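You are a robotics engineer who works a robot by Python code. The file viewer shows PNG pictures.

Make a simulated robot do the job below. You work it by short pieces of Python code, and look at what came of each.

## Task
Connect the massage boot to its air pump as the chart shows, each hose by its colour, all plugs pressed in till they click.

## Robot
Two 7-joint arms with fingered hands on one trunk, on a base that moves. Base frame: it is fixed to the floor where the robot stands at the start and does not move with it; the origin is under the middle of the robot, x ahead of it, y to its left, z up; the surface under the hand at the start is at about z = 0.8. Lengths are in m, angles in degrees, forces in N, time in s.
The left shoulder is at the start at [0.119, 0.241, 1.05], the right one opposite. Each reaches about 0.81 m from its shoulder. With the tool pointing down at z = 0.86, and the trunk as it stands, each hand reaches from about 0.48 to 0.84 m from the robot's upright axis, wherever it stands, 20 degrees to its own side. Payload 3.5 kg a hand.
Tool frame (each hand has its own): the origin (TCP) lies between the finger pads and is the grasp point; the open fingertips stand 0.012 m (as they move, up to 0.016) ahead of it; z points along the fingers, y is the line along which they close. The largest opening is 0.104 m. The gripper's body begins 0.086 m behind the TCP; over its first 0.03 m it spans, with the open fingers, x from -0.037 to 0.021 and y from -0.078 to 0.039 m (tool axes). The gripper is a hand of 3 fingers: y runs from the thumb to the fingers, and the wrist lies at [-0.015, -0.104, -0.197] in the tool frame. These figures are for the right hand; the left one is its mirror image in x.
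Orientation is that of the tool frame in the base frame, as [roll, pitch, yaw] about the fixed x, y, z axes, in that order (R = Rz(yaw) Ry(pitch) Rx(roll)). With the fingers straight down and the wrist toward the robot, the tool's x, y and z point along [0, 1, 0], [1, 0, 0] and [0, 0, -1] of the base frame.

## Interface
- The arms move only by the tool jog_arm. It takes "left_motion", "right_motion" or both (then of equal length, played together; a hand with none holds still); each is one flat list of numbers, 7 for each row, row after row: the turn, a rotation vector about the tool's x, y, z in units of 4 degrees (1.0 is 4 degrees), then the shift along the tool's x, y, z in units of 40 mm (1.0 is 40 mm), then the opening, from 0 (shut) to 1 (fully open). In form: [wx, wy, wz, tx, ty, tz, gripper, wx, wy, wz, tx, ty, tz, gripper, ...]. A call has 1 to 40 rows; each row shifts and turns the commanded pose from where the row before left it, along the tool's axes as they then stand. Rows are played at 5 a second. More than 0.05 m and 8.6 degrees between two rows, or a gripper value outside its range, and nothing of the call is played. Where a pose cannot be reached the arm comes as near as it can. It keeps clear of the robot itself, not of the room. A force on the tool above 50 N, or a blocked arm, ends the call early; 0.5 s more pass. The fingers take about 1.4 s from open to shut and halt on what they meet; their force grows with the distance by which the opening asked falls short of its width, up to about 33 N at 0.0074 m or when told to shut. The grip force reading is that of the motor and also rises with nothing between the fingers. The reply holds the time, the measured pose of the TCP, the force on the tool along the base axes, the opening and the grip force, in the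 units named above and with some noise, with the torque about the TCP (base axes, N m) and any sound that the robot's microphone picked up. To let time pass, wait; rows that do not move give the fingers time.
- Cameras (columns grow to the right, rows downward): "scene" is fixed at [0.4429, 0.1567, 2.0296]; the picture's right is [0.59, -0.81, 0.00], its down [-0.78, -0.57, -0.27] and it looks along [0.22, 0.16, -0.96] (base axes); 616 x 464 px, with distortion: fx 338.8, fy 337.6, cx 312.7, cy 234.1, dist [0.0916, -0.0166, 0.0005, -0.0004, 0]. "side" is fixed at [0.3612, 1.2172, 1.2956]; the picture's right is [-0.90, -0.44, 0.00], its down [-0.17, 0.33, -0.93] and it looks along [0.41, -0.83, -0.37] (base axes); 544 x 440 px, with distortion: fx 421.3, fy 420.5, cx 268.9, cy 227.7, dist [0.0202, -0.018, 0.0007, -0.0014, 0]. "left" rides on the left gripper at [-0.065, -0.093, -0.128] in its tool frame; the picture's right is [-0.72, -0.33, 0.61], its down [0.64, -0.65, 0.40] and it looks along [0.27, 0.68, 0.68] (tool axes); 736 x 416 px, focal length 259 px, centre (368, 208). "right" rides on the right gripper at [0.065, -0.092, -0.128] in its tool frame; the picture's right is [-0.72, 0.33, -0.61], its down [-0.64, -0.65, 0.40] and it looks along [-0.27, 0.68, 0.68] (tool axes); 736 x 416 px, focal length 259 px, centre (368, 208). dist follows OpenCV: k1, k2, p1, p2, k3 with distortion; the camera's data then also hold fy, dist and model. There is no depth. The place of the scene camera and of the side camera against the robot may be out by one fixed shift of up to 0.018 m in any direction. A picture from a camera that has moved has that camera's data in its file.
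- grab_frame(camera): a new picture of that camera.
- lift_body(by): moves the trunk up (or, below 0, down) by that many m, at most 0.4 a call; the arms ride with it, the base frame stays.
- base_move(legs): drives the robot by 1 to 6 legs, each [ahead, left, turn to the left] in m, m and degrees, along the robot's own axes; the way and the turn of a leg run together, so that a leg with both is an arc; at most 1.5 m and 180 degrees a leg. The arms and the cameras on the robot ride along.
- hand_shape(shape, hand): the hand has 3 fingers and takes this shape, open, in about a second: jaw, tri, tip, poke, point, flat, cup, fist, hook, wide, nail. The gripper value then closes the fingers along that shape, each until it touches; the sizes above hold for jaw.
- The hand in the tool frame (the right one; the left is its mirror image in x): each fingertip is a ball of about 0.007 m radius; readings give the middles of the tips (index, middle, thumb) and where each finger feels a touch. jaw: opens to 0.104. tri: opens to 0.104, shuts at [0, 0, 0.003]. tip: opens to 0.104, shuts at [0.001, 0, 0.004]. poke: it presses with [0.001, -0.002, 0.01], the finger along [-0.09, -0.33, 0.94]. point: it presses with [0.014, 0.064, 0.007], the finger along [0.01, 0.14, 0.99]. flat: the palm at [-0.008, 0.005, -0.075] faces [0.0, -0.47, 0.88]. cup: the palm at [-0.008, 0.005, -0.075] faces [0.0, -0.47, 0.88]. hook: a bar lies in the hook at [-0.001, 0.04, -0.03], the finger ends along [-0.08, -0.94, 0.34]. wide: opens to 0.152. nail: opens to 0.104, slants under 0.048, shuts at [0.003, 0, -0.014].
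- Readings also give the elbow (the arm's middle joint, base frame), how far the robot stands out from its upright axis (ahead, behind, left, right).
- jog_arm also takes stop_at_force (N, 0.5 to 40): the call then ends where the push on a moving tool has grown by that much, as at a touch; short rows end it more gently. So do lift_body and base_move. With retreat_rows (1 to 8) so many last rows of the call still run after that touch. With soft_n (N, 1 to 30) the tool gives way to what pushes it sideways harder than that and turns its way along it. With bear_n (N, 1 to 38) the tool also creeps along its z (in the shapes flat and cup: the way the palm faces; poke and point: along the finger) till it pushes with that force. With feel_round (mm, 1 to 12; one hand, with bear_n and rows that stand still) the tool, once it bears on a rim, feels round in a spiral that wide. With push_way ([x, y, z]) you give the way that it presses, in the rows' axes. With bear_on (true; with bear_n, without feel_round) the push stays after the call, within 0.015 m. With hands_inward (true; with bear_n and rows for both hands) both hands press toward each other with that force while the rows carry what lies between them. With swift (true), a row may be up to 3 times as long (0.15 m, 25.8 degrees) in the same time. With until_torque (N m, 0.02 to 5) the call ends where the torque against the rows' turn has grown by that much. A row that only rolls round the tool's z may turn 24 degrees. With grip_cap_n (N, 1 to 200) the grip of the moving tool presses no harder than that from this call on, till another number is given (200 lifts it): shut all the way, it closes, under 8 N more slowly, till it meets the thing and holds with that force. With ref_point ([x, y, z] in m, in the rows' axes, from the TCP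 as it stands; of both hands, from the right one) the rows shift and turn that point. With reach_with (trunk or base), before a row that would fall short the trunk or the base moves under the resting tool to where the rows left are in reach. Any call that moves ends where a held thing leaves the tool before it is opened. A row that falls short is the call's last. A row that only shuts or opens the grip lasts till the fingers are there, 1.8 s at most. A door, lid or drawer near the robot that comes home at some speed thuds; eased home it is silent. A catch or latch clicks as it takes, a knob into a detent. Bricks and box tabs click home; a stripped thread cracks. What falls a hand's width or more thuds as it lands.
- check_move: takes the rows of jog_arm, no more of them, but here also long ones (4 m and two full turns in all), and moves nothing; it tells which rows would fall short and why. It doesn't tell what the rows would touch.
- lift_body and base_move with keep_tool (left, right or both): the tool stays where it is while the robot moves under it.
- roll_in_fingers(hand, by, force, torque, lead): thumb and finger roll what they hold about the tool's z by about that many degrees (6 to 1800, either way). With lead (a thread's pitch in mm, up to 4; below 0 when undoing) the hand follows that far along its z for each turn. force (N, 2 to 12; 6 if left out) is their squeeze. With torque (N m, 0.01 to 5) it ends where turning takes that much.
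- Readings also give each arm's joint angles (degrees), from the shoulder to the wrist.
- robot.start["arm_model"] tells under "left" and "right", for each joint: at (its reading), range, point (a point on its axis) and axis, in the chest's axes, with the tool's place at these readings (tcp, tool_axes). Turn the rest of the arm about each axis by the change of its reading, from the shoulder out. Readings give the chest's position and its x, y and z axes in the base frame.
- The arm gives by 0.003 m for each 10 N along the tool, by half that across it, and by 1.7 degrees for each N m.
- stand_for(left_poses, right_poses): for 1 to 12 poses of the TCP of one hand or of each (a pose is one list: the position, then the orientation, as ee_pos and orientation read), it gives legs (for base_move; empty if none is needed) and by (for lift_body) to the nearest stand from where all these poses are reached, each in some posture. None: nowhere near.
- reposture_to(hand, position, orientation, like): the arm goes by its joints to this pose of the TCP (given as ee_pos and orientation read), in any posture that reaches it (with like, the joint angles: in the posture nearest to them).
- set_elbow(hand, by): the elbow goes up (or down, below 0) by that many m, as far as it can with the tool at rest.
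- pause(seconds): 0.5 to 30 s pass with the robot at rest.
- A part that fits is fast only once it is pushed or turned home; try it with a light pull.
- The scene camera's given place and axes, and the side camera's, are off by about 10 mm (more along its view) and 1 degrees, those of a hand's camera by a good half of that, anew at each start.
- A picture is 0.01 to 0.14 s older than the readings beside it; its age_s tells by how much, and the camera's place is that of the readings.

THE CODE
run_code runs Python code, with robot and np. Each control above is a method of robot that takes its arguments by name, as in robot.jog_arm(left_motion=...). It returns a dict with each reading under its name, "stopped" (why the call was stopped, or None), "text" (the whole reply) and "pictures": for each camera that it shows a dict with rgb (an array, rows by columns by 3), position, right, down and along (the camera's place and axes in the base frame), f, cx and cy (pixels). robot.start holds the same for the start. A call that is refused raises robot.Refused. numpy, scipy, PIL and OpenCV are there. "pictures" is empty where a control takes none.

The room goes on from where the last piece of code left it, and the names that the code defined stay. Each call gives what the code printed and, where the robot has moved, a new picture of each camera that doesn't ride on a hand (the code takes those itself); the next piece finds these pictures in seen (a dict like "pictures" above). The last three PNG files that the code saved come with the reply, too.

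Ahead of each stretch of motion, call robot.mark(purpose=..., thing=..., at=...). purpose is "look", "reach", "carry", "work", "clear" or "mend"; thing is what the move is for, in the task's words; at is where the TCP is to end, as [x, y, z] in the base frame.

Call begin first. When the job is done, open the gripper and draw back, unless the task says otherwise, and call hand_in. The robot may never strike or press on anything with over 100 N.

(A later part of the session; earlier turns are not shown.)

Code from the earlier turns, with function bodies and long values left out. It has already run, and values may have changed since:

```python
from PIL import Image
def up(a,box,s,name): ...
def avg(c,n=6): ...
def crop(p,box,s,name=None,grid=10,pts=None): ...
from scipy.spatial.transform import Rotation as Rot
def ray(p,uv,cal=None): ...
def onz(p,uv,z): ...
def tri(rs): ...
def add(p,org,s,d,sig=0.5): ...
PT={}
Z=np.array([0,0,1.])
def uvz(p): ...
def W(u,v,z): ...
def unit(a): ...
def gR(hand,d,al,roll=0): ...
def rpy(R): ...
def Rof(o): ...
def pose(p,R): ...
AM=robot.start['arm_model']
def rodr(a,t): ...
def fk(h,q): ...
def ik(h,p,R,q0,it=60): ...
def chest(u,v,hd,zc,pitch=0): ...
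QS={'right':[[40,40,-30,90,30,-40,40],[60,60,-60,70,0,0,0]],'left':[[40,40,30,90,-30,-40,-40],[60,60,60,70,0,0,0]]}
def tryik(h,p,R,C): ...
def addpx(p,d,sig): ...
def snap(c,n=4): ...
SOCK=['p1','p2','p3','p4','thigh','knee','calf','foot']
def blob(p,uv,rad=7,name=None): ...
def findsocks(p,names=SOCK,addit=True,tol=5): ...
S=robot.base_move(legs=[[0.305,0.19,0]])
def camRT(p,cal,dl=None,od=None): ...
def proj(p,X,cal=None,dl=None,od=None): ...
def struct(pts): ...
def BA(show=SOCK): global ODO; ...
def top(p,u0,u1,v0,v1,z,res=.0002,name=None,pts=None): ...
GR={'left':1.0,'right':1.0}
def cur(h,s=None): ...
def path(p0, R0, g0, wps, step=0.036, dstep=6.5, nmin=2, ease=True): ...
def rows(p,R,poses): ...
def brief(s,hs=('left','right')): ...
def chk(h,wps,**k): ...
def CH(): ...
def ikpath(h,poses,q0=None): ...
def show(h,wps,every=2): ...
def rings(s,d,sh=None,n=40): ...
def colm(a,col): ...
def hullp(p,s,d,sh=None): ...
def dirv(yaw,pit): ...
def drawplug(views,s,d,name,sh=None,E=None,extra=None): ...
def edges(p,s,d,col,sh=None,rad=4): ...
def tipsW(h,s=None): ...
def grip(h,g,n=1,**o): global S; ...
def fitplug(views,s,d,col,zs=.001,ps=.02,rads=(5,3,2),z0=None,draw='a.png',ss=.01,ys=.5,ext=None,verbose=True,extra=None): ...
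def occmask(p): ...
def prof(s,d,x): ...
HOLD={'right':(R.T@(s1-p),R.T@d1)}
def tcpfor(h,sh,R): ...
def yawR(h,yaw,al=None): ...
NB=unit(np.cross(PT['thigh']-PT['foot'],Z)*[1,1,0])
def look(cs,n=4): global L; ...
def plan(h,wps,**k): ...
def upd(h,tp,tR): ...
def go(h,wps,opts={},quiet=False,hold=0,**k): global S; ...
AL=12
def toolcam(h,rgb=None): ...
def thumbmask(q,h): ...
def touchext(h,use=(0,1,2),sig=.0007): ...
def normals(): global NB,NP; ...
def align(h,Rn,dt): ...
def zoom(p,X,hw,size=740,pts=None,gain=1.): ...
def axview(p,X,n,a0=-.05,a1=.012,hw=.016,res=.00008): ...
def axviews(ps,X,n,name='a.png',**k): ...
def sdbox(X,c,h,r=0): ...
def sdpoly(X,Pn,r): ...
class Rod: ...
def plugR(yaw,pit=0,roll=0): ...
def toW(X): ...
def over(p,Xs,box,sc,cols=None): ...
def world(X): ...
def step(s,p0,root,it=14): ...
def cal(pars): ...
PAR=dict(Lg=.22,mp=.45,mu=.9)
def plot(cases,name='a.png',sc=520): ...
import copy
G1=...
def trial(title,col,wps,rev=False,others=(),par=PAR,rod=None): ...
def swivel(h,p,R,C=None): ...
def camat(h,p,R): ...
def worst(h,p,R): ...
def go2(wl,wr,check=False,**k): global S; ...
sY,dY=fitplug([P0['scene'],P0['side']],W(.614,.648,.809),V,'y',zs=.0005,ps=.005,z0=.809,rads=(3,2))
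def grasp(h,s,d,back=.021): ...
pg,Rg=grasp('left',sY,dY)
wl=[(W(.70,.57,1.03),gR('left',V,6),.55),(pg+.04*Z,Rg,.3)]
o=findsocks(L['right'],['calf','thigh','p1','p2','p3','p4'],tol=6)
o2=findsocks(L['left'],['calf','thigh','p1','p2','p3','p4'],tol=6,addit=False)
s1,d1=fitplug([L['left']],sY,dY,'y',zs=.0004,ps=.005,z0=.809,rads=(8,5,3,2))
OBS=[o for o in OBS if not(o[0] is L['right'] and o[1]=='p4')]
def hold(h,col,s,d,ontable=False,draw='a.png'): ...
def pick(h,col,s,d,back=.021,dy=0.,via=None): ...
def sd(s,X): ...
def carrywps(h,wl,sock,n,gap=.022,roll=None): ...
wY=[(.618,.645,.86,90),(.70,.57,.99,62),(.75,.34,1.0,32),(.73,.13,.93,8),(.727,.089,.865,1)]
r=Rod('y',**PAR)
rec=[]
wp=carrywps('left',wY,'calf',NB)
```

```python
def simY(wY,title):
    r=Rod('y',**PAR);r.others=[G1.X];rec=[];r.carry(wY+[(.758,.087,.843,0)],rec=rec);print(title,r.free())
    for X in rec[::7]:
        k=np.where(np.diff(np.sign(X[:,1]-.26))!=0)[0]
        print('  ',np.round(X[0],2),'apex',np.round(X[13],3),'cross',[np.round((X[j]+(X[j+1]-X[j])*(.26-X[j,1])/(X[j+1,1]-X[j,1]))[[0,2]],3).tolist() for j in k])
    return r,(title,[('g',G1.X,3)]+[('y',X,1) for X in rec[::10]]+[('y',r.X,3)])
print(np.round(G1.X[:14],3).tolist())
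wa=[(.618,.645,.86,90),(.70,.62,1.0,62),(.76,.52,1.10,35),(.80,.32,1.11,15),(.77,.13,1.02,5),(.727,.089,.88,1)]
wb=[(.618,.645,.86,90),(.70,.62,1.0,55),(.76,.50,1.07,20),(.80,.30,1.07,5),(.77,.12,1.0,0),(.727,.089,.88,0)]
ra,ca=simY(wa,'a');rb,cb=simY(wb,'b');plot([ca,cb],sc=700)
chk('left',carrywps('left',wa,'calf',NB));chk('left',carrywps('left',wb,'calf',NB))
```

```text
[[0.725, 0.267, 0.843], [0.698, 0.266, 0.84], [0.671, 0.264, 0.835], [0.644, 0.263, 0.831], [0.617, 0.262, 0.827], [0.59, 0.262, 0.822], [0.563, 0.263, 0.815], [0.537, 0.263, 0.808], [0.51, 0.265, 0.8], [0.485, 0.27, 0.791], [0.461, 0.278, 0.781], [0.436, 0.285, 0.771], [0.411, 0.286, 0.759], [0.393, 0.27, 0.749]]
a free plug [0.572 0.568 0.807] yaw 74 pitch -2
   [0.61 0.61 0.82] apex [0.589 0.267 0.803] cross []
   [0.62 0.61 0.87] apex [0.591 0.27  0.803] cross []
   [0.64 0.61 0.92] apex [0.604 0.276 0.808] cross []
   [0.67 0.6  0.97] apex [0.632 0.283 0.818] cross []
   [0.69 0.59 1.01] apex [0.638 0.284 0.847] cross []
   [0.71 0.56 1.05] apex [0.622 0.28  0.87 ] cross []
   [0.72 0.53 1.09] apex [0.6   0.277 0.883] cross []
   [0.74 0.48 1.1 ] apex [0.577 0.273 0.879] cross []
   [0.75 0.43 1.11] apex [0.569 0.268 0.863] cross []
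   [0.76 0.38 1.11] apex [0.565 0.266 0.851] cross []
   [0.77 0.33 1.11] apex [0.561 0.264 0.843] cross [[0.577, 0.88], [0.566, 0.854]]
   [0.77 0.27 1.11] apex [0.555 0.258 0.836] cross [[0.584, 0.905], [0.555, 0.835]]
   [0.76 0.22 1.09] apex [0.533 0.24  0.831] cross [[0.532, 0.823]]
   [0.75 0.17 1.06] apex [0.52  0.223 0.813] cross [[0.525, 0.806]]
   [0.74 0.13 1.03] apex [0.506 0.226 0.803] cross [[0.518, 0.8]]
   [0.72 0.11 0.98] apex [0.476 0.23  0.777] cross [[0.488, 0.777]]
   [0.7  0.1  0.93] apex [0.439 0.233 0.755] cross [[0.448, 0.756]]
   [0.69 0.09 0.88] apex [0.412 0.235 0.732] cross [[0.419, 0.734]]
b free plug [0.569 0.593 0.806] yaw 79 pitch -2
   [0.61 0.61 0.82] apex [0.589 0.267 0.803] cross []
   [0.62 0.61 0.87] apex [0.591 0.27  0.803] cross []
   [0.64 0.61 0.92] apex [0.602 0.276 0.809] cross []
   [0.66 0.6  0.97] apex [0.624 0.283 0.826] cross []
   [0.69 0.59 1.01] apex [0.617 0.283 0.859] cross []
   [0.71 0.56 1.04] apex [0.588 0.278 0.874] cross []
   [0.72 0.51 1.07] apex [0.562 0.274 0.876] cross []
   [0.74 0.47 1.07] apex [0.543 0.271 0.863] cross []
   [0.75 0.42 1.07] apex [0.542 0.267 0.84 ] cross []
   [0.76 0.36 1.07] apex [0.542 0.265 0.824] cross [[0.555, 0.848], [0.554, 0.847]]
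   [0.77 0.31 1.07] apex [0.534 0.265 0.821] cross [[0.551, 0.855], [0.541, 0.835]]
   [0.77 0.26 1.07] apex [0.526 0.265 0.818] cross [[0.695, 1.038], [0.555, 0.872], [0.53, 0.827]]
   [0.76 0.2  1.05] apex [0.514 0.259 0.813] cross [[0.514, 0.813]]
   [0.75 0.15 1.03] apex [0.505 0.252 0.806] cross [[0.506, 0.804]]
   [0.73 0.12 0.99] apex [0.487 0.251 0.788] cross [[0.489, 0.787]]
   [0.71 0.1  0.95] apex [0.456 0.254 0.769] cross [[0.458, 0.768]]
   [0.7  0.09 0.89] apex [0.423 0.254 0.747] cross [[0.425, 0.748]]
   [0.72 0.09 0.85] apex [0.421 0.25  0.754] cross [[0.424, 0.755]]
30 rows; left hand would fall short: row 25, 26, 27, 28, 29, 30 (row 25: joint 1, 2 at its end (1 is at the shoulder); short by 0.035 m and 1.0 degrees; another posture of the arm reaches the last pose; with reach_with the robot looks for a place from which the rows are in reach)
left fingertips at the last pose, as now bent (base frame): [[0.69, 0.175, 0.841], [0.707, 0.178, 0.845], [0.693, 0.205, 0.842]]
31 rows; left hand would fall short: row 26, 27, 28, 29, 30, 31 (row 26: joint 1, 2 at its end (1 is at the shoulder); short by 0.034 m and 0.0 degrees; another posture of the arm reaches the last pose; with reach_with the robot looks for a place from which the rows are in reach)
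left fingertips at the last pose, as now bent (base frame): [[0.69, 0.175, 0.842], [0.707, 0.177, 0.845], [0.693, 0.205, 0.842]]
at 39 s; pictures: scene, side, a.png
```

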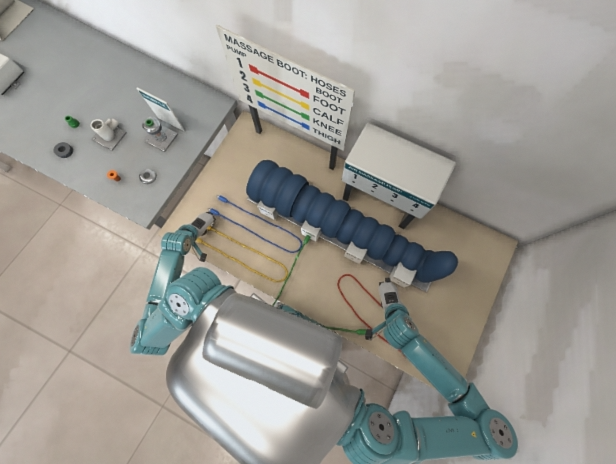

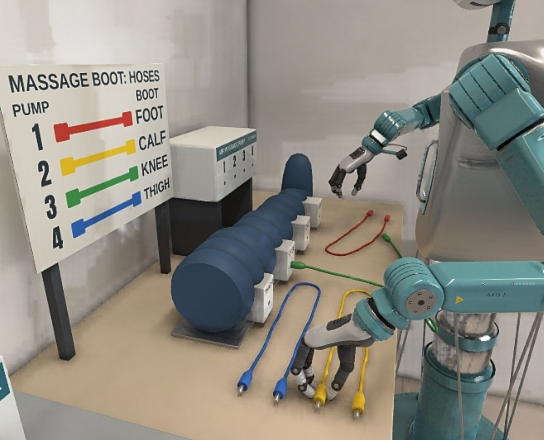

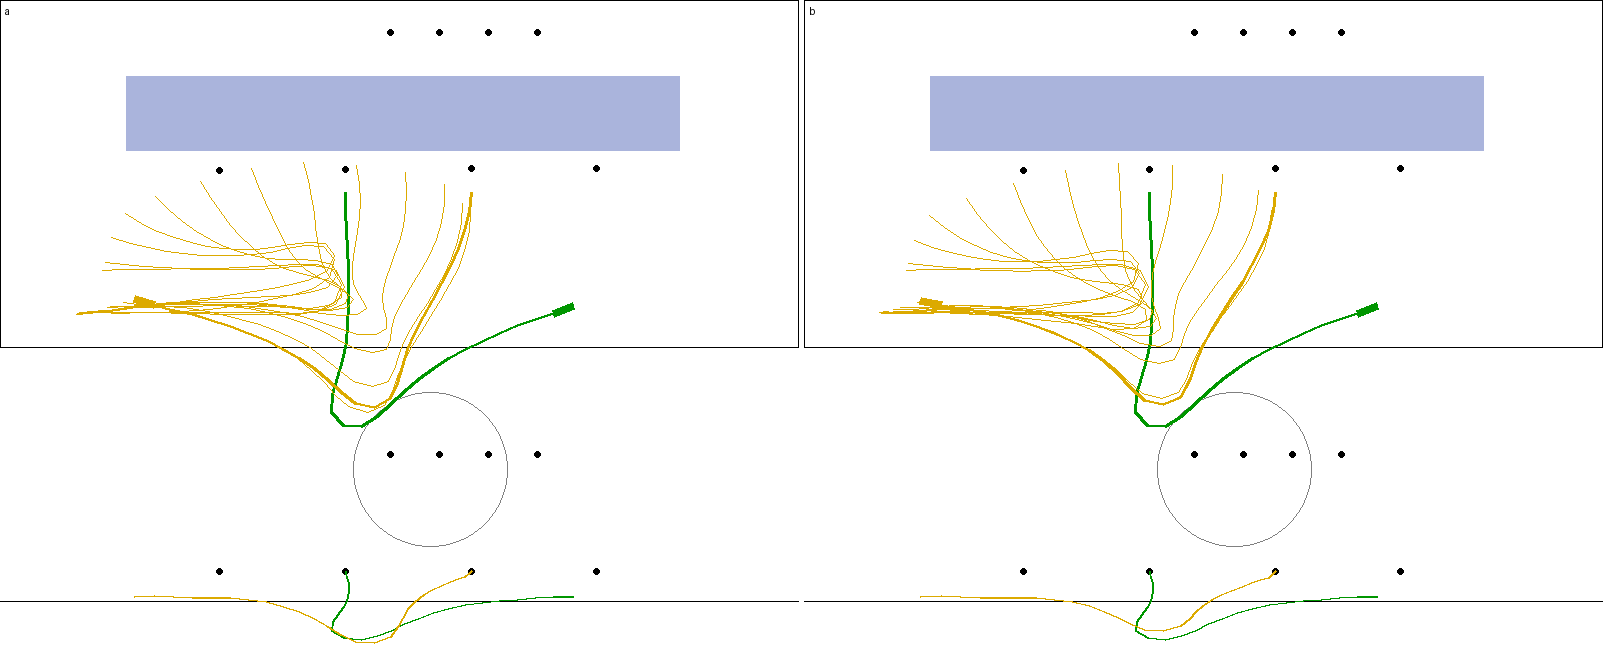

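```python
def carrywps(h,wl,sock,n,gap=.022,roll=None):
    sg_=1 if h=='right' else -1
    rl=3 if roll is None else roll
    out=[]
    for w in wl:
        u,v,z,yaw=w[:4];R=gR(h,dirv(np.radians(yaw),0),AL,sg_*(w[4] if len(w)>4 else rl));out.append((tcpfor(h,W(u,v,z),R),R,0))
    Ri=align(h,gR(h,n,AL,sg_*rl),n);out.append((tcpfor(h,PT[sock]-gap*n,Ri),Ri,0));return out
def c1(h,wp):
    r=plan(h,wp);print(len(r)//7,robot.check_move(**{h+'_motion':r})['text'].split('\n')[0][:170])
var={'c':[(.618,.645,.86,90),(.72,.61,.99,60),(.79,.50,1.05,35),(.81,.32,1.06,15),(.77,.13,1.0,5),(.727,.089,.88,1)],
'd':[(.618,.645,.86,90,3),(.70,.62,1.0,62,12),(.76,.52,1.08,35,22),(.80,.32,1.09,15,22),(.77,.13,1.02,5,14),(.727,.089,.88,1,4)],
'e':[(.618,.645,.86,90,3),(.72,.61,1.0,62,8),(.80,.50,1.08,40,14),(.82,.32,1.08,20,14),(.77,.13,1.01,5,10),(.727,.089,.88,1,4)],
'f':[(.618,.645,.86,90),(.72,.61,1.0,72),(.80,.50,1.08,55),(.82,.32,1.08,30),(.77,.13,1.01,8),(.727,.089,.88,1)]}
for k,w in var.items(): print(k,end=' ');c1('left',carrywps('left',w,'calf',NB))
```

```text
c 28 every row is in reach
d 30 every row is in reach
e 29 every row is in reach
f 29 every row is in reach
at 39 s; pictures: scene, side
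```

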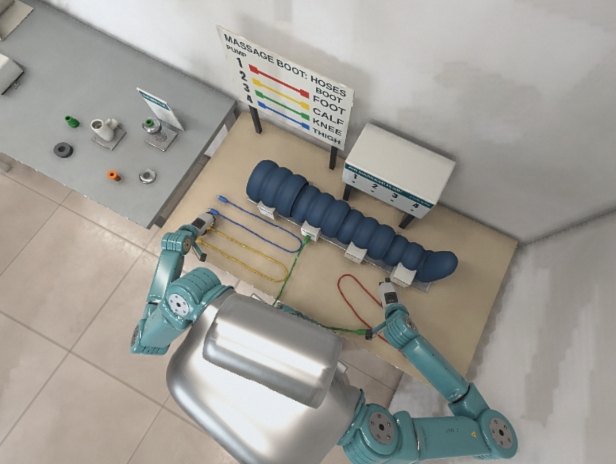

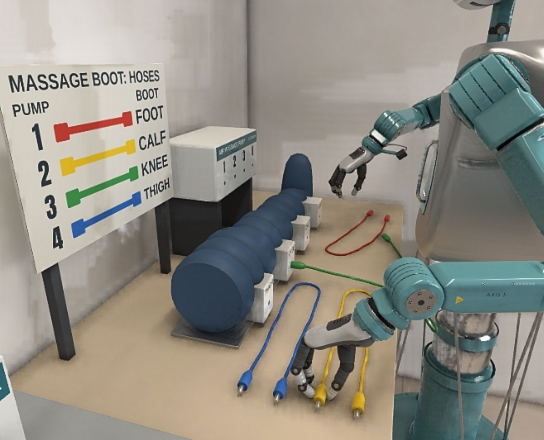

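```python
we=var['e'];re_,ce=simY([(u,v,z,yw,0,-(rl-3)) for u,v,z,yw,rl in we],'e')
wp=carrywps('left',we,'calf',NB)
robot.mark(purpose='carry',thing='yellow hose plug to CALF socket',at=[float(a) for a in wp[-1][0]])
go('left',wp[:4],step=.034)
look(['left','side','scene'])
o=findsocks(L['left'],['calf','foot','p1','p2','p3','p4'],tol=6,addit=False)
crop(L['left'],(0,0,736,416),2,'a.png',grid=20,pts=list(o.values()));crop(L['side'],(230,150,480,430),4,'b.png')
```

```text
e free plug [0.569 0.587 0.806] yaw 79 pitch -2
   [0.61 0.61 0.82] apex [0.589 0.267 0.803] cross []
   [0.62 0.61 0.87] apex [0.591 0.27  0.803] cross []
   [0.64 0.61 0.92] apex [0.601 0.274 0.808] cross []
   [0.67 0.6  0.96] apex [0.626 0.279 0.814] cross []
   [0.7  0.58 1.  ] apex [0.649 0.283 0.826] cross []
   [0.73 0.56 1.04] apex [0.653 0.281 0.838] cross []
   [0.76 0.52 1.07] apex [0.646 0.278 0.845] cross []
   [0.78 0.48 1.08] apex [0.631 0.273 0.841] cross []
   [0.78 0.42 1.08] apex [0.601 0.266 0.835] cross []
   [0.79 0.37 1.08] apex [0.582 0.263 0.831] cross [[0.595, 0.864], [0.586, 0.841]]
   [0.79 0.32 1.08] apex [0.566 0.259 0.827] cross [[0.589, 0.88], [0.566, 0.827]]
   [0.78 0.27 1.08] apex [0.554 0.252 0.821] cross [[0.753, 1.067], [0.657, 0.993], [0.611, 0.926], [0.554, 0.817]]
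   [0.77 0.22 1.06] apex [0.548 0.245 0.809] cross [[0.549, 0.804]]
   [0.76 0.17 1.04] apex [0.535 0.243 0.804] cross [[0.54, 0.799]]
   [0.74 0.13 1.01] apex [0.524 0.245 0.8  ] cross [[0.533, 0.797]]
   [0.72 0.11 0.97] apex [0.517 0.249 0.797] cross [[0.528, 0.796]]
   [0.7  0.09 0.92] apex [0.436 0.25  0.754] cross [[0.44, 0.754]]
   [0.7  0.09 0.86] apex [0.416 0.252 0.745] cross [[0.419, 0.746]]
t 43.2 stopped None
left uvz [0.7993 0.3098 1.0852] rpy [166.1, -12.1, 31.1] F(uvz) [-0.3 -0.5  0.8] w 0.0138 gf 6.8 
   tips [[-0.0057, 0.0132, 0.0038], [0.0112, 0.0114, 0.0037], [0.001, -0.0149, 0.003]] q [-31.3, 108.0, 29.1, 126.9, 103.9, -22.7, -24.5] elbow [0.5388 0.6431 1.3216]
  > left_touch: [[-0.0043, 0.0076, 0.0035], [0.0109, 0.007, 0.0042], [0.0013, -0.0095, 0.0038]]
  > left joints allow a turn about the tool's z of: [190.0, 0.0]
   err [-0.0008 -0.0024  0.0001] [ 0.57 -0.19 -0.11]
left calf [533.5 165.1] off [-0.4 -0.7] area 4 dep 0.37
left foot [502.  100.3] off [0.7 0.1] area 1 dep 0.48
left p2 [357.4 208. ] off [ 0.3 -0.3] area 17 dep 0.40
left p3 [361.2 176.2] off [ 0.3 -0.1] area 14 dep 0.44
left p4 [364.3 149.9] off [ 0.4 -0.2] area 10 dep 0.49
at 43 s; pictures: scene, side, a.png, b.png
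```

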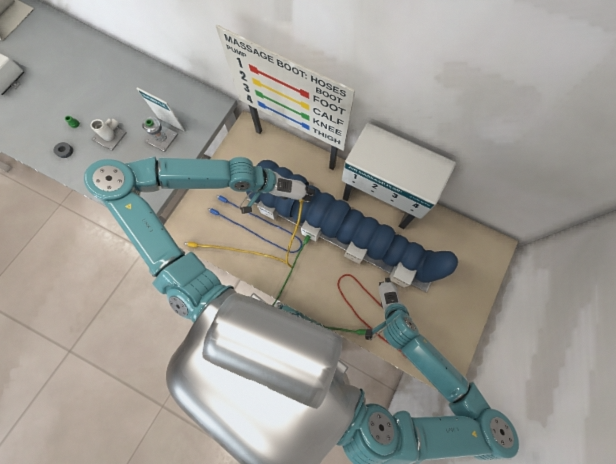

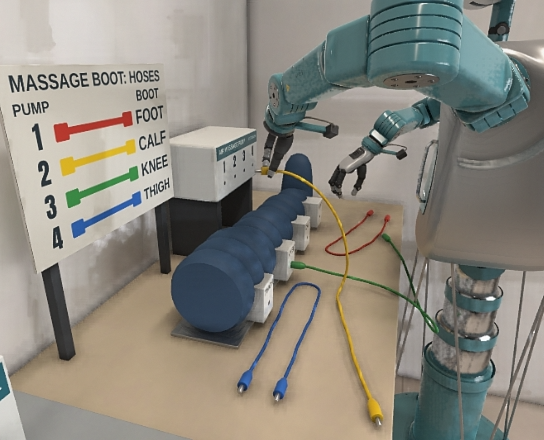

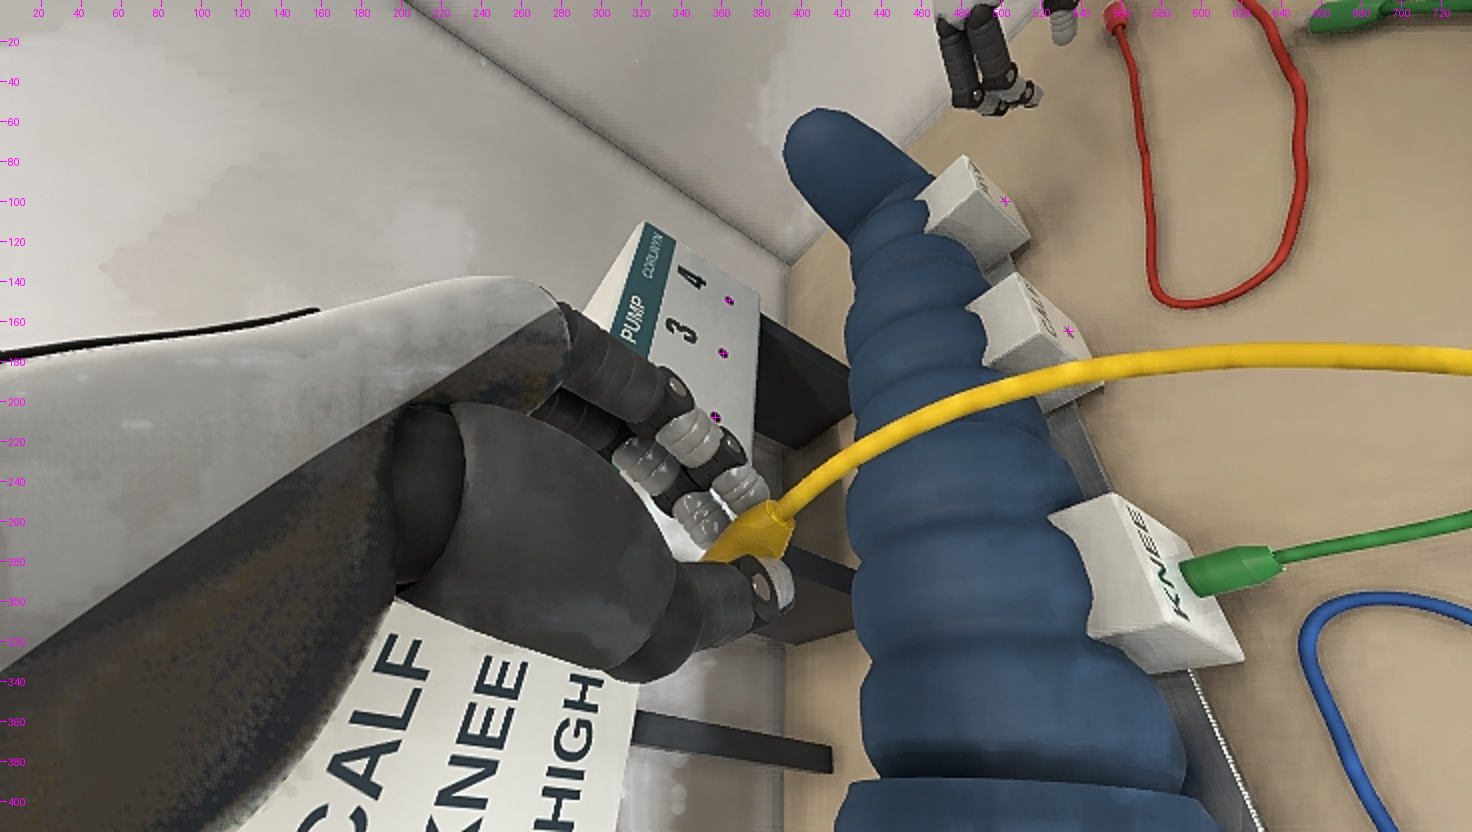

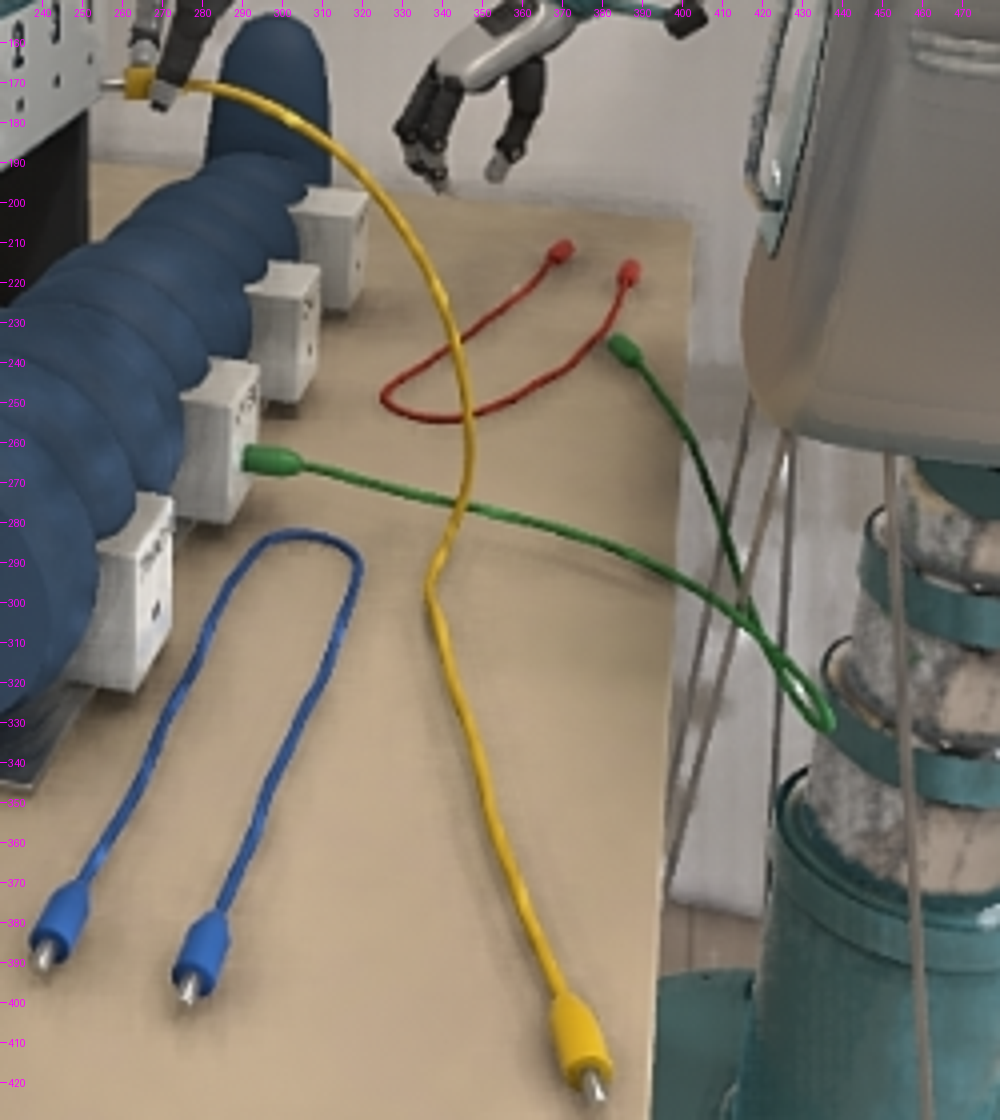

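```python
findsocks(L['left'],['p2','p3','p4'],tol=3)
sB_,dB_=fitplug([L['side'],L['scene']],onz(L['side'],(378,419),.809),dirv(np.radians(103),0),'y',zs=.0005,ps=.005,z0=.809,rads=(5,3,2),draw=None)
sw=[(u,v,z,yw,0,-(rl-3)) for u,v,z,yw,rl in we]
rods=[]
for par in[dict(Lg=.22,mp=.45,mu=.9),dict(Lg=.18,mp=.3,mu=.9),dict(Lg=.18,mp=.15,mu=.7),dict(Lg=.15,mp=.3,mu=.7),dict(Lg=.2,mp=.25,mu=.6)]:
    r=Rod('y',**par);r.others=[G1.X];r.carry(sw[:4]);rods.append(r);print(par,r.free())
im=Image.new('RGB',(1700,1100));im.paste(over(L['side'],[r.X for r in rods],(250,160,420,435),4),(0,0));im.paste(over(L['scene'],[r.X for r in rods],(175,180,335,300),6),(700,0));im.save('a.png')
c1('left',wp[4:])
```

```text
left p2 [357.4 208. ] off [ 0.3 -0.3] area 17 dep 0.40
left p3 [361.2 176.2] off [ 0.3 -0.1] area 14 dep 0.44
left p4 [364.3 149.9] off [ 0.4 -0.2] area 10 dep 0.49
shoulder [0.5246 0.6474 0.809 ] yaw 108.4 pitch -0.0 sd [0.0006 0.0008 0.0005] [1.8 0.3] n [35, 17] rms 0.40
{'Lg': 0.22, 'mp': 0.45, 'mu': 0.9} free plug [0.552 0.642 0.805] yaw 96 pitch -5
{'Lg': 0.18, 'mp': 0.3, 'mu': 0.9} free plug [0.545 0.649 0.807] yaw 105 pitch -0
{'Lg': 0.18, 'mp': 0.15, 'mu': 0.7} free plug [0.542 0.662 0.807] yaw 107 pitch -2
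{'Lg': 0.15, 'mp': 0.3, 'mu': 0.7} free plug [0.546 0.649 0.808] yaw 103 pitch 3
{'Lg': 0.2, 'mp': 0.25, 'mu': 0.6} free plug [0.547 0.659 0.807] yaw 104 pitch -4
13 left hand would fall short: row 8, 9, 10, 11, 12, 13 (row 8: joint 1, 2 at its end (1 is at the shoulder); short by 0.015 m and 1.0 degrees; another posture of the arm re
at 43 s; pictures: scene, side, a.png
```

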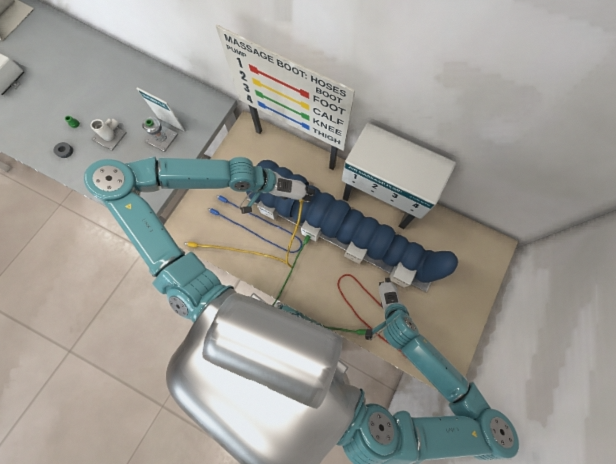

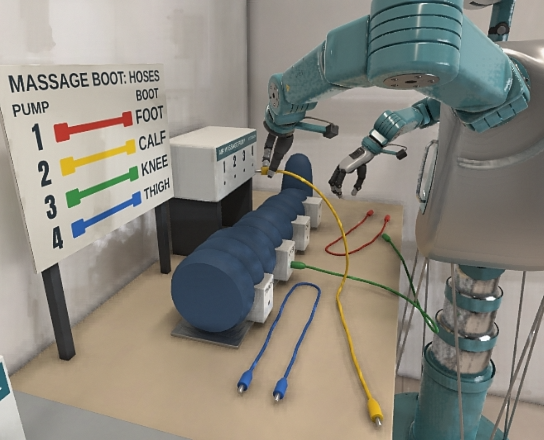

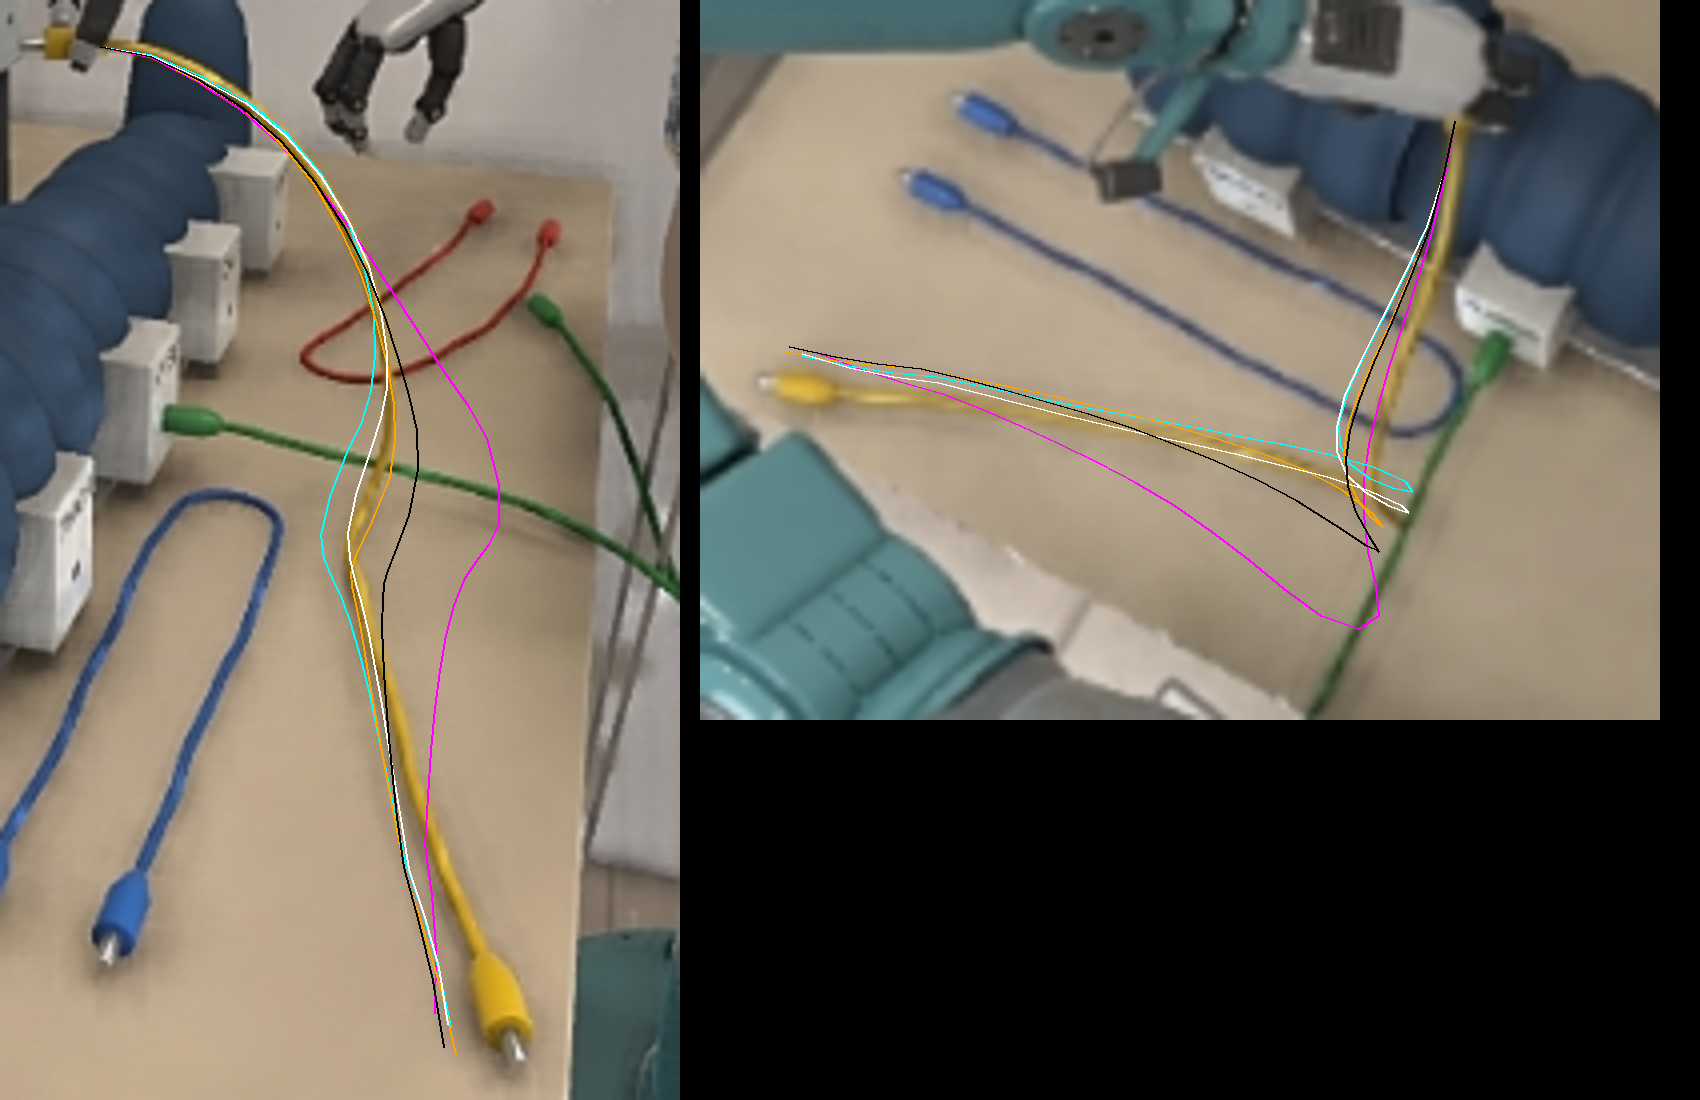

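```python
def selfmotion(h,p,R,q0=None,stepq=12,n=20):
    C=CH();out=[];lo,hi=np.array(AM[h]['range']).T
    pl,Rl=C[1].T@(p-C[0]),C[1].T@R;q0=ik(h,pl,Rl,QS[h][0] if q0 is None else q0)[0]
    for sg in(1,-1):
        q=q0.copy();pv=None
        for i in range(n):
            for _ in range(4):
                pp,RR,P,A=fk(h,q);J=np.concatenate([np.cross(A,pp-P).T,.3*A.T]);e=np.concatenate([pl-pp,.3*Rot.from_matrix(Rl@RR.T).as_rotvec()]);q=q+np.degrees(np.linalg.pinv(J)@e)
            if np.min(np.minimum(q-lo,hi-q))<3: break
            out.append(q.copy());nv=np.linalg.svd(J)[2][-1];nv=nv*(sg if pv is None else np.sign(nv@pv));pv=nv;q=q+stepq*nv
    return out
def jpath(h,q0,q1,n=9):
    C=CH();o=[]
    for t in np.linspace(0,1,n):
        p,R,P,A=fk(h,q0+(q1-q0)*t);p=C[1]@p+C[0];R=C[1]@R;d=uvz(R@HOLD[h][1]);o.append(np.r_[uvz(p),np.degrees(np.arctan2(d[1],d[0])),np.degrees(np.arcsin(d[2])),uvz(C[1]@P[3]+C[0])])
    return np.array(o)
qn=np.array(S['left_joint angles']);res=[]
for tgt in[(.80,.30,1.085,20,14),(.78,.22,1.085,12,12),(.76,.16,1.07,8,10),(.74,.13,1.03,5,8),(.73,.11,.98,3,5)]:
    R=gR('left',dirv(np.radians(tgt[3]),0),AL,-tgt[4]);p=W(*tgt[:3])
    for q in selfmotion('left',p,R):
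        o=jpath('left',qn,q);dev=np.abs(o[:,:3]-np.linspace(o[0,:3],o[-1,:3],9)).max(0);res.append((np.linalg.norm(dev),tgt,q,dev,o))
res.sort(key=lambda r:r[0])
seen_=set()
for r in res:
    if r[1] in seen_: continue
    seen_.add(r[1]);print(r[1],np.round(r[2]),r[3]);print(np.round(r[4][::2],3))
```

```text
(0.8, 0.3, 1.085, 20, 14) [ 143.   72. -144.  127.  100.  -23.  -20.] [0.0075 0.0662 0.0051]
[[ 0.798  0.31   1.084 21.602 -0.442  0.541  0.641  1.321]
 [ 0.806  0.374  1.089 33.641 -2.86   0.483  0.666  1.294]
 [ 0.803  0.342  1.083 32.252 -8.73   0.489  0.668  1.247]
 [ 0.795  0.284  1.083 23.731 -8.318  0.535  0.653  1.251]
 [ 0.8    0.3    1.085 21.757 -0.847  0.549  0.638  1.316]]
(0.78, 0.22, 1.085, 12, 12) [ 135.   56. -137.  128.   92.  -18.   -5.] [0.0155 0.0689 0.0117]
[[  0.798   0.31    1.084  21.602  -0.442   0.541   0.641   1.321]
 [  0.807   0.357   1.089  34.297  -6.377   0.486   0.667   1.273]
 [  0.8     0.284   1.091  28.237 -14.297   0.518   0.657   1.218]
 [  0.773   0.197   1.096  15.416 -12.214   0.59    0.622   1.244]
 [  0.78    0.22    1.085  13.786  -0.785   0.605   0.587   1.354]]
(0.76, 0.16, 1.07, 8, 10) [ 132.   42. -135.  128.   69.  -15.   23.] [0.0267 0.076  0.0275]
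[[  0.798   0.31    1.084  21.602  -0.442   0.541   0.641   1.321]
 [  0.811   0.349   1.086  36.379  -9.47    0.488   0.668   1.255]
 [  0.801   0.243   1.094  27.109 -19.599   0.541   0.644   1.192]
 [  0.751   0.131   1.1    11.238 -16.128   0.632   0.587   1.236]
 [  0.76    0.16    1.07    9.812  -0.722   0.645   0.529   1.377]]
(0.74, 0.13, 1.03, 5, 8) [ 120.   38. -127.  127.   54.  -22.   34.] [0.031  0.0872 0.026 ]
[[  0.798   0.31    1.084  21.602  -0.442   0.541   0.641   1.321]
 [  0.809   0.352   1.071  37.317  -9.873   0.489   0.668   1.249]
 [  0.797   0.244   1.067  29.374 -20.676   0.54    0.64    1.177]
 [  0.744   0.12    1.069  12.749 -17.366   0.639   0.576   1.207]
 [  0.74    0.13    1.03    6.836  -0.658   0.676   0.504   1.34 ]]
(0.73, 0.11, 0.98, 3, 5) [ 115.   29. -130.  124.   39.  -22.   48.] [0.0353 0.0953 0.0264]
[[  0.798   0.31    1.084  21.602  -0.442   0.541   0.641   1.321]
 [  0.81    0.356   1.054  39.495 -12.079   0.488   0.667   1.236]
 [  0.796   0.228   1.037  31.    -24.751   0.548   0.63    1.156]
 [  0.73    0.09    1.032  12.793 -20.657   0.656   0.548   1.186]
 [  0.73    0.11    0.98    4.868  -0.561   0.698   0.46    1.325]]
at 43 s; pictures: none, as the robot has not moved
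```

```python
tgt=(.77,.15,1.08,8,8);Rt=gR('left',dirv(np.radians(tgt[3]),0),AL,-tgt[4]);pt=W(*tgt[:3])
cands=sorted(selfmotion('left',pt,Rt),key=lambda q:q[0])
for q in cands[::2]:
    o=jpath('left',qn,q);print(np.round(q),'min',np.round(o[:,:5].min(0),3),'max',np.round(o[:,:5].max(0),3),'elbow',o[-1,5:])
cs=[]
for r0_ in rods[1:4]:
    for nm,w in[('hi',[(.81,.26,1.09,20,0,-8),(.79,.153,1.075,8,0,-5),(.745,.09,.99,3),(.727,.087,.88,0),(.736,.087,.843,0)]),
                ('hi-right',[(.81,.26,1.09,20,0,-8),(.79,.153,1.075,8,0,-5),(.76,.05,1.04,8),(.73,.06,.92,5),(.736,.087,.843,0)])]:
        r=copy.deepcopy(r0_);rec=[];r.carry(w,rec=rec);print(nm,r.free(),'min u %.3f'%min(X[-2:,0].min() for X in rec));cs.append((nm,[('g',G1.X,3)]+[('y',X,1) for X in rec[::10]]+[('y',r.X,3)]))
plot(cs)
```

```text
[  40.    4.  -13.  124.   47. -111.  -29.] min [ 0.77   0.15   1.001  9.836 -5.486] max [ 0.801  0.401  1.084 32.413  1.107] elbow [0.6113 0.3589 1.0182]
[ 44.  17. -23. 124.  56. -99. -19.] min [ 0.77   0.15   1.014  9.836 -7.924] max [ 0.8    0.389  1.084 32.716 -0.096] elbow [0.6299 0.4198 1.0397]
[ 51.  29. -34. 124.  63. -87. -12.] min [ 0.77   0.15   1.028  9.836 -9.631] max [ 0.8    0.38   1.084 33.136 -0.442] elbow [0.6455 0.4726 1.0776]
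[ 61.  38. -47. 124.  68. -75.  -6.] min [  0.77    0.15    1.042   9.836 -10.759] max [ 0.801  0.375  1.084 33.663 -0.442] elbow [0.6563 0.5112 1.1251]
[ 67.  42. -54. 124.  70. -69.  -4.] min [  0.77    0.15    1.048   9.836 -11.283] max [ 0.802  0.373  1.084 33.956 -0.442] elbow [0.6598 0.5248 1.15  ]
[ 79.  47. -70. 124.  74. -58.  -0.] min [  0.77    0.15    1.059   9.836 -12.475] max [ 0.803  0.369  1.084 34.54  -0.442] elbow [0.6638 0.5419 1.1986]
[ 93.  49. -86. 124.  76. -48.   3.] min [  0.77    0.15    1.068   9.836 -14.002] max [ 0.805  0.366  1.085 34.997 -0.442] elbow [0.6646 0.5486 1.2452]
[ 107.   48. -102.  124.   79.  -39.    6.] min [  0.77    0.15    1.077   9.836 -15.941] max [ 0.808  0.363  1.087 35.14  -0.442] elbow [0.6627 0.5467 1.2912]
[ 121.   45. -118.  124.   80.  -28.   10.] min [  0.759   0.135   1.08    9.836 -18.341] max [ 0.811  0.357  1.098 35.717 -0.442] elbow [0.6578 0.5356 1.3386]
[ 133.   38. -133.  124.   81.  -17.   15.] min [  0.743   0.111   1.08    7.221 -21.338] max [ 0.814  0.351  1.111 36.282 -0.442] elbow [0.6492 0.5128 1.3875]
[ 141.   31. -143.  124.   76.   -6.   25.] min [  0.727   0.085   1.08    4.556 -24.527] max [ 0.817  0.35   1.125 36.926 -0.442] elbow [0.6391 0.4844 1.425 ]
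hi free plug [0.547 0.623 0.807] yaw 91 pitch -1 min u 0.545
hi-right free plug [0.556 0.594 0.807] yaw 90 pitch 0 min u 0.545
hi free plug [0.414 0.261 0.569] yaw -168 pitch -73 min u 0.503
hi-right free plug [0.526 0.542 0.808] yaw 80 pitch 0 min u 0.542
hi free plug [0.551 0.637 0.808] yaw 89 pitch 4 min u 0.546
hi-right free plug [0.556 0.615 0.808] yaw 88 pitch 5 min u 0.546
at 43 s; pictures: a.png
```

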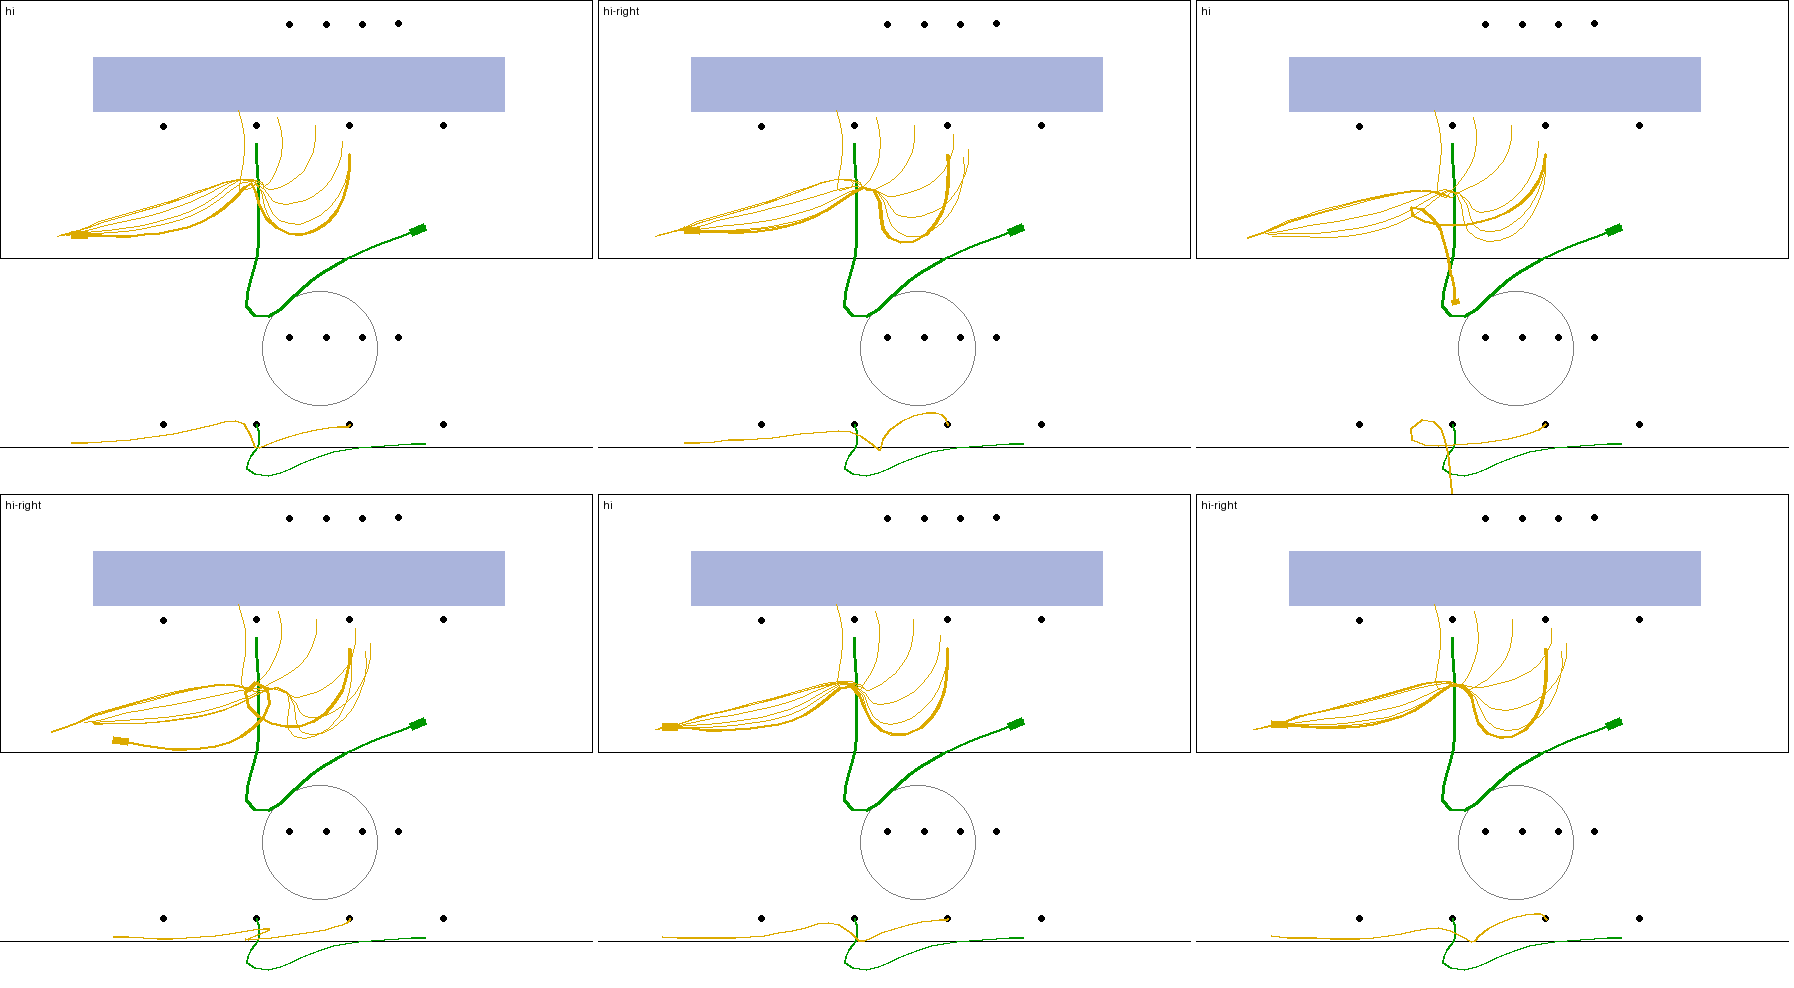

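```python
def carry2(s,wps,ds=.008,rec=None):
    d=unit(s.X[-1]-s.X[-2]);R0=plugR(np.degrees(np.arctan2(d[1],d[0])));E0=s.R[-1].copy()
    for q,Q,_ in path(s.X[-1],R0,0,[(np.array(w[:3]),plugR(*w[3:]),0) for w in wps],step=ds,dstep=2.5,ease=False):
        s.end=(q,Q@R0.T@E0);s.step(s.X[0],s.root)
        if rec is not None: rec.append(s.X.copy())
    for i in range(8): s.step(s.X[0],s.root)
    return s
cs=[];YP=[]
for r0_ in rods[1:4]:
    r=copy.deepcopy(r0_);rec=[];r.carry([(.83,.26,1.09,20,0,-8),(.87,.16,1.06,8,0,-5),(.925,.133,1.013,0),(.953,.133,1.011,0)],rec=rec);print(r.free());YP.append(r)
    cs.append(('p2',[('g',G1.X,3)]+[('y',X,1) for X in rec[::10]]+[('y',r.X,3)]))
for r0_ in YP:
    r=copy.deepcopy(r0_);rec=[];B=r.X[-1];carry2(r,[(B[0],B[1],.87,95),(.62,.42,.93,55),(.68,.22,.93,20),(.727,.09,.87,2),(.758,.087,.843,0)],rec=rec)
    cs.append(('calf',[('g',G1.X,3)]+[('y',X,1) for X in rec[::10]]+[('y',r.X,3)]));print(np.round(r.X[::2],2).tolist())
plot(cs)
```

```text
free plug [0.565 0.619 0.807] yaw 116 pitch -2
free plug [0.617 0.56  0.808] yaw 104 pitch 1
free plug [0.559 0.617 0.807] yaw 114 pitch 1
[[0.92, 0.13, 1.01], [0.87, 0.12, 0.99], [0.83, 0.1, 0.97], [0.8, 0.06, 0.93], [0.77, 0.02, 0.9], [0.77, -0.02, 0.87], [0.77, -0.06, 0.83], [0.73, -0.09, 0.81], [0.68, -0.07, 0.82], [0.63, -0.04, 0.82], [0.61, 0.0, 0.83], [0.62, 0.06, 0.84], [0.67, 0.08, 0.84], [0.73, 0.09, 0.84]]
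[[0.92, 0.13, 1.01], [0.87, 0.12, 0.99], [0.83, 0.1, 0.97], [0.8, 0.06, 0.93], [0.77, 0.03, 0.9], [0.77, -0.02, 0.87], [0.77, -0.06, 0.83], [0.73, -0.09, 0.81], [0.68, -0.07, 0.81], [0.63, -0.04, 0.82], [0.61, 0.01, 0.82], [0.62, 0.06, 0.83], [0.67, 0.08, 0.83], [0.73, 0.09, 0.84]]
[[0.92, 0.13, 1.01], [0.87, 0.12, 0.99], [0.83, 0.1, 0.96], [0.8, 0.07, 0.93], [0.78, 0.03, 0.89], [0.77, -0.01, 0.86], [0.77, -0.06, 0.83], [0.73, -0.09, 0.8], [0.68, -0.07, 0.8], [0.63, -0.04, 0.8], [0.61, 0.01, 0.81], [0.62, 0.06, 0.82], [0.67, 0.08, 0.83], [0.73, 0.09, 0.84]]
at 43 s; pictures: a.png
```

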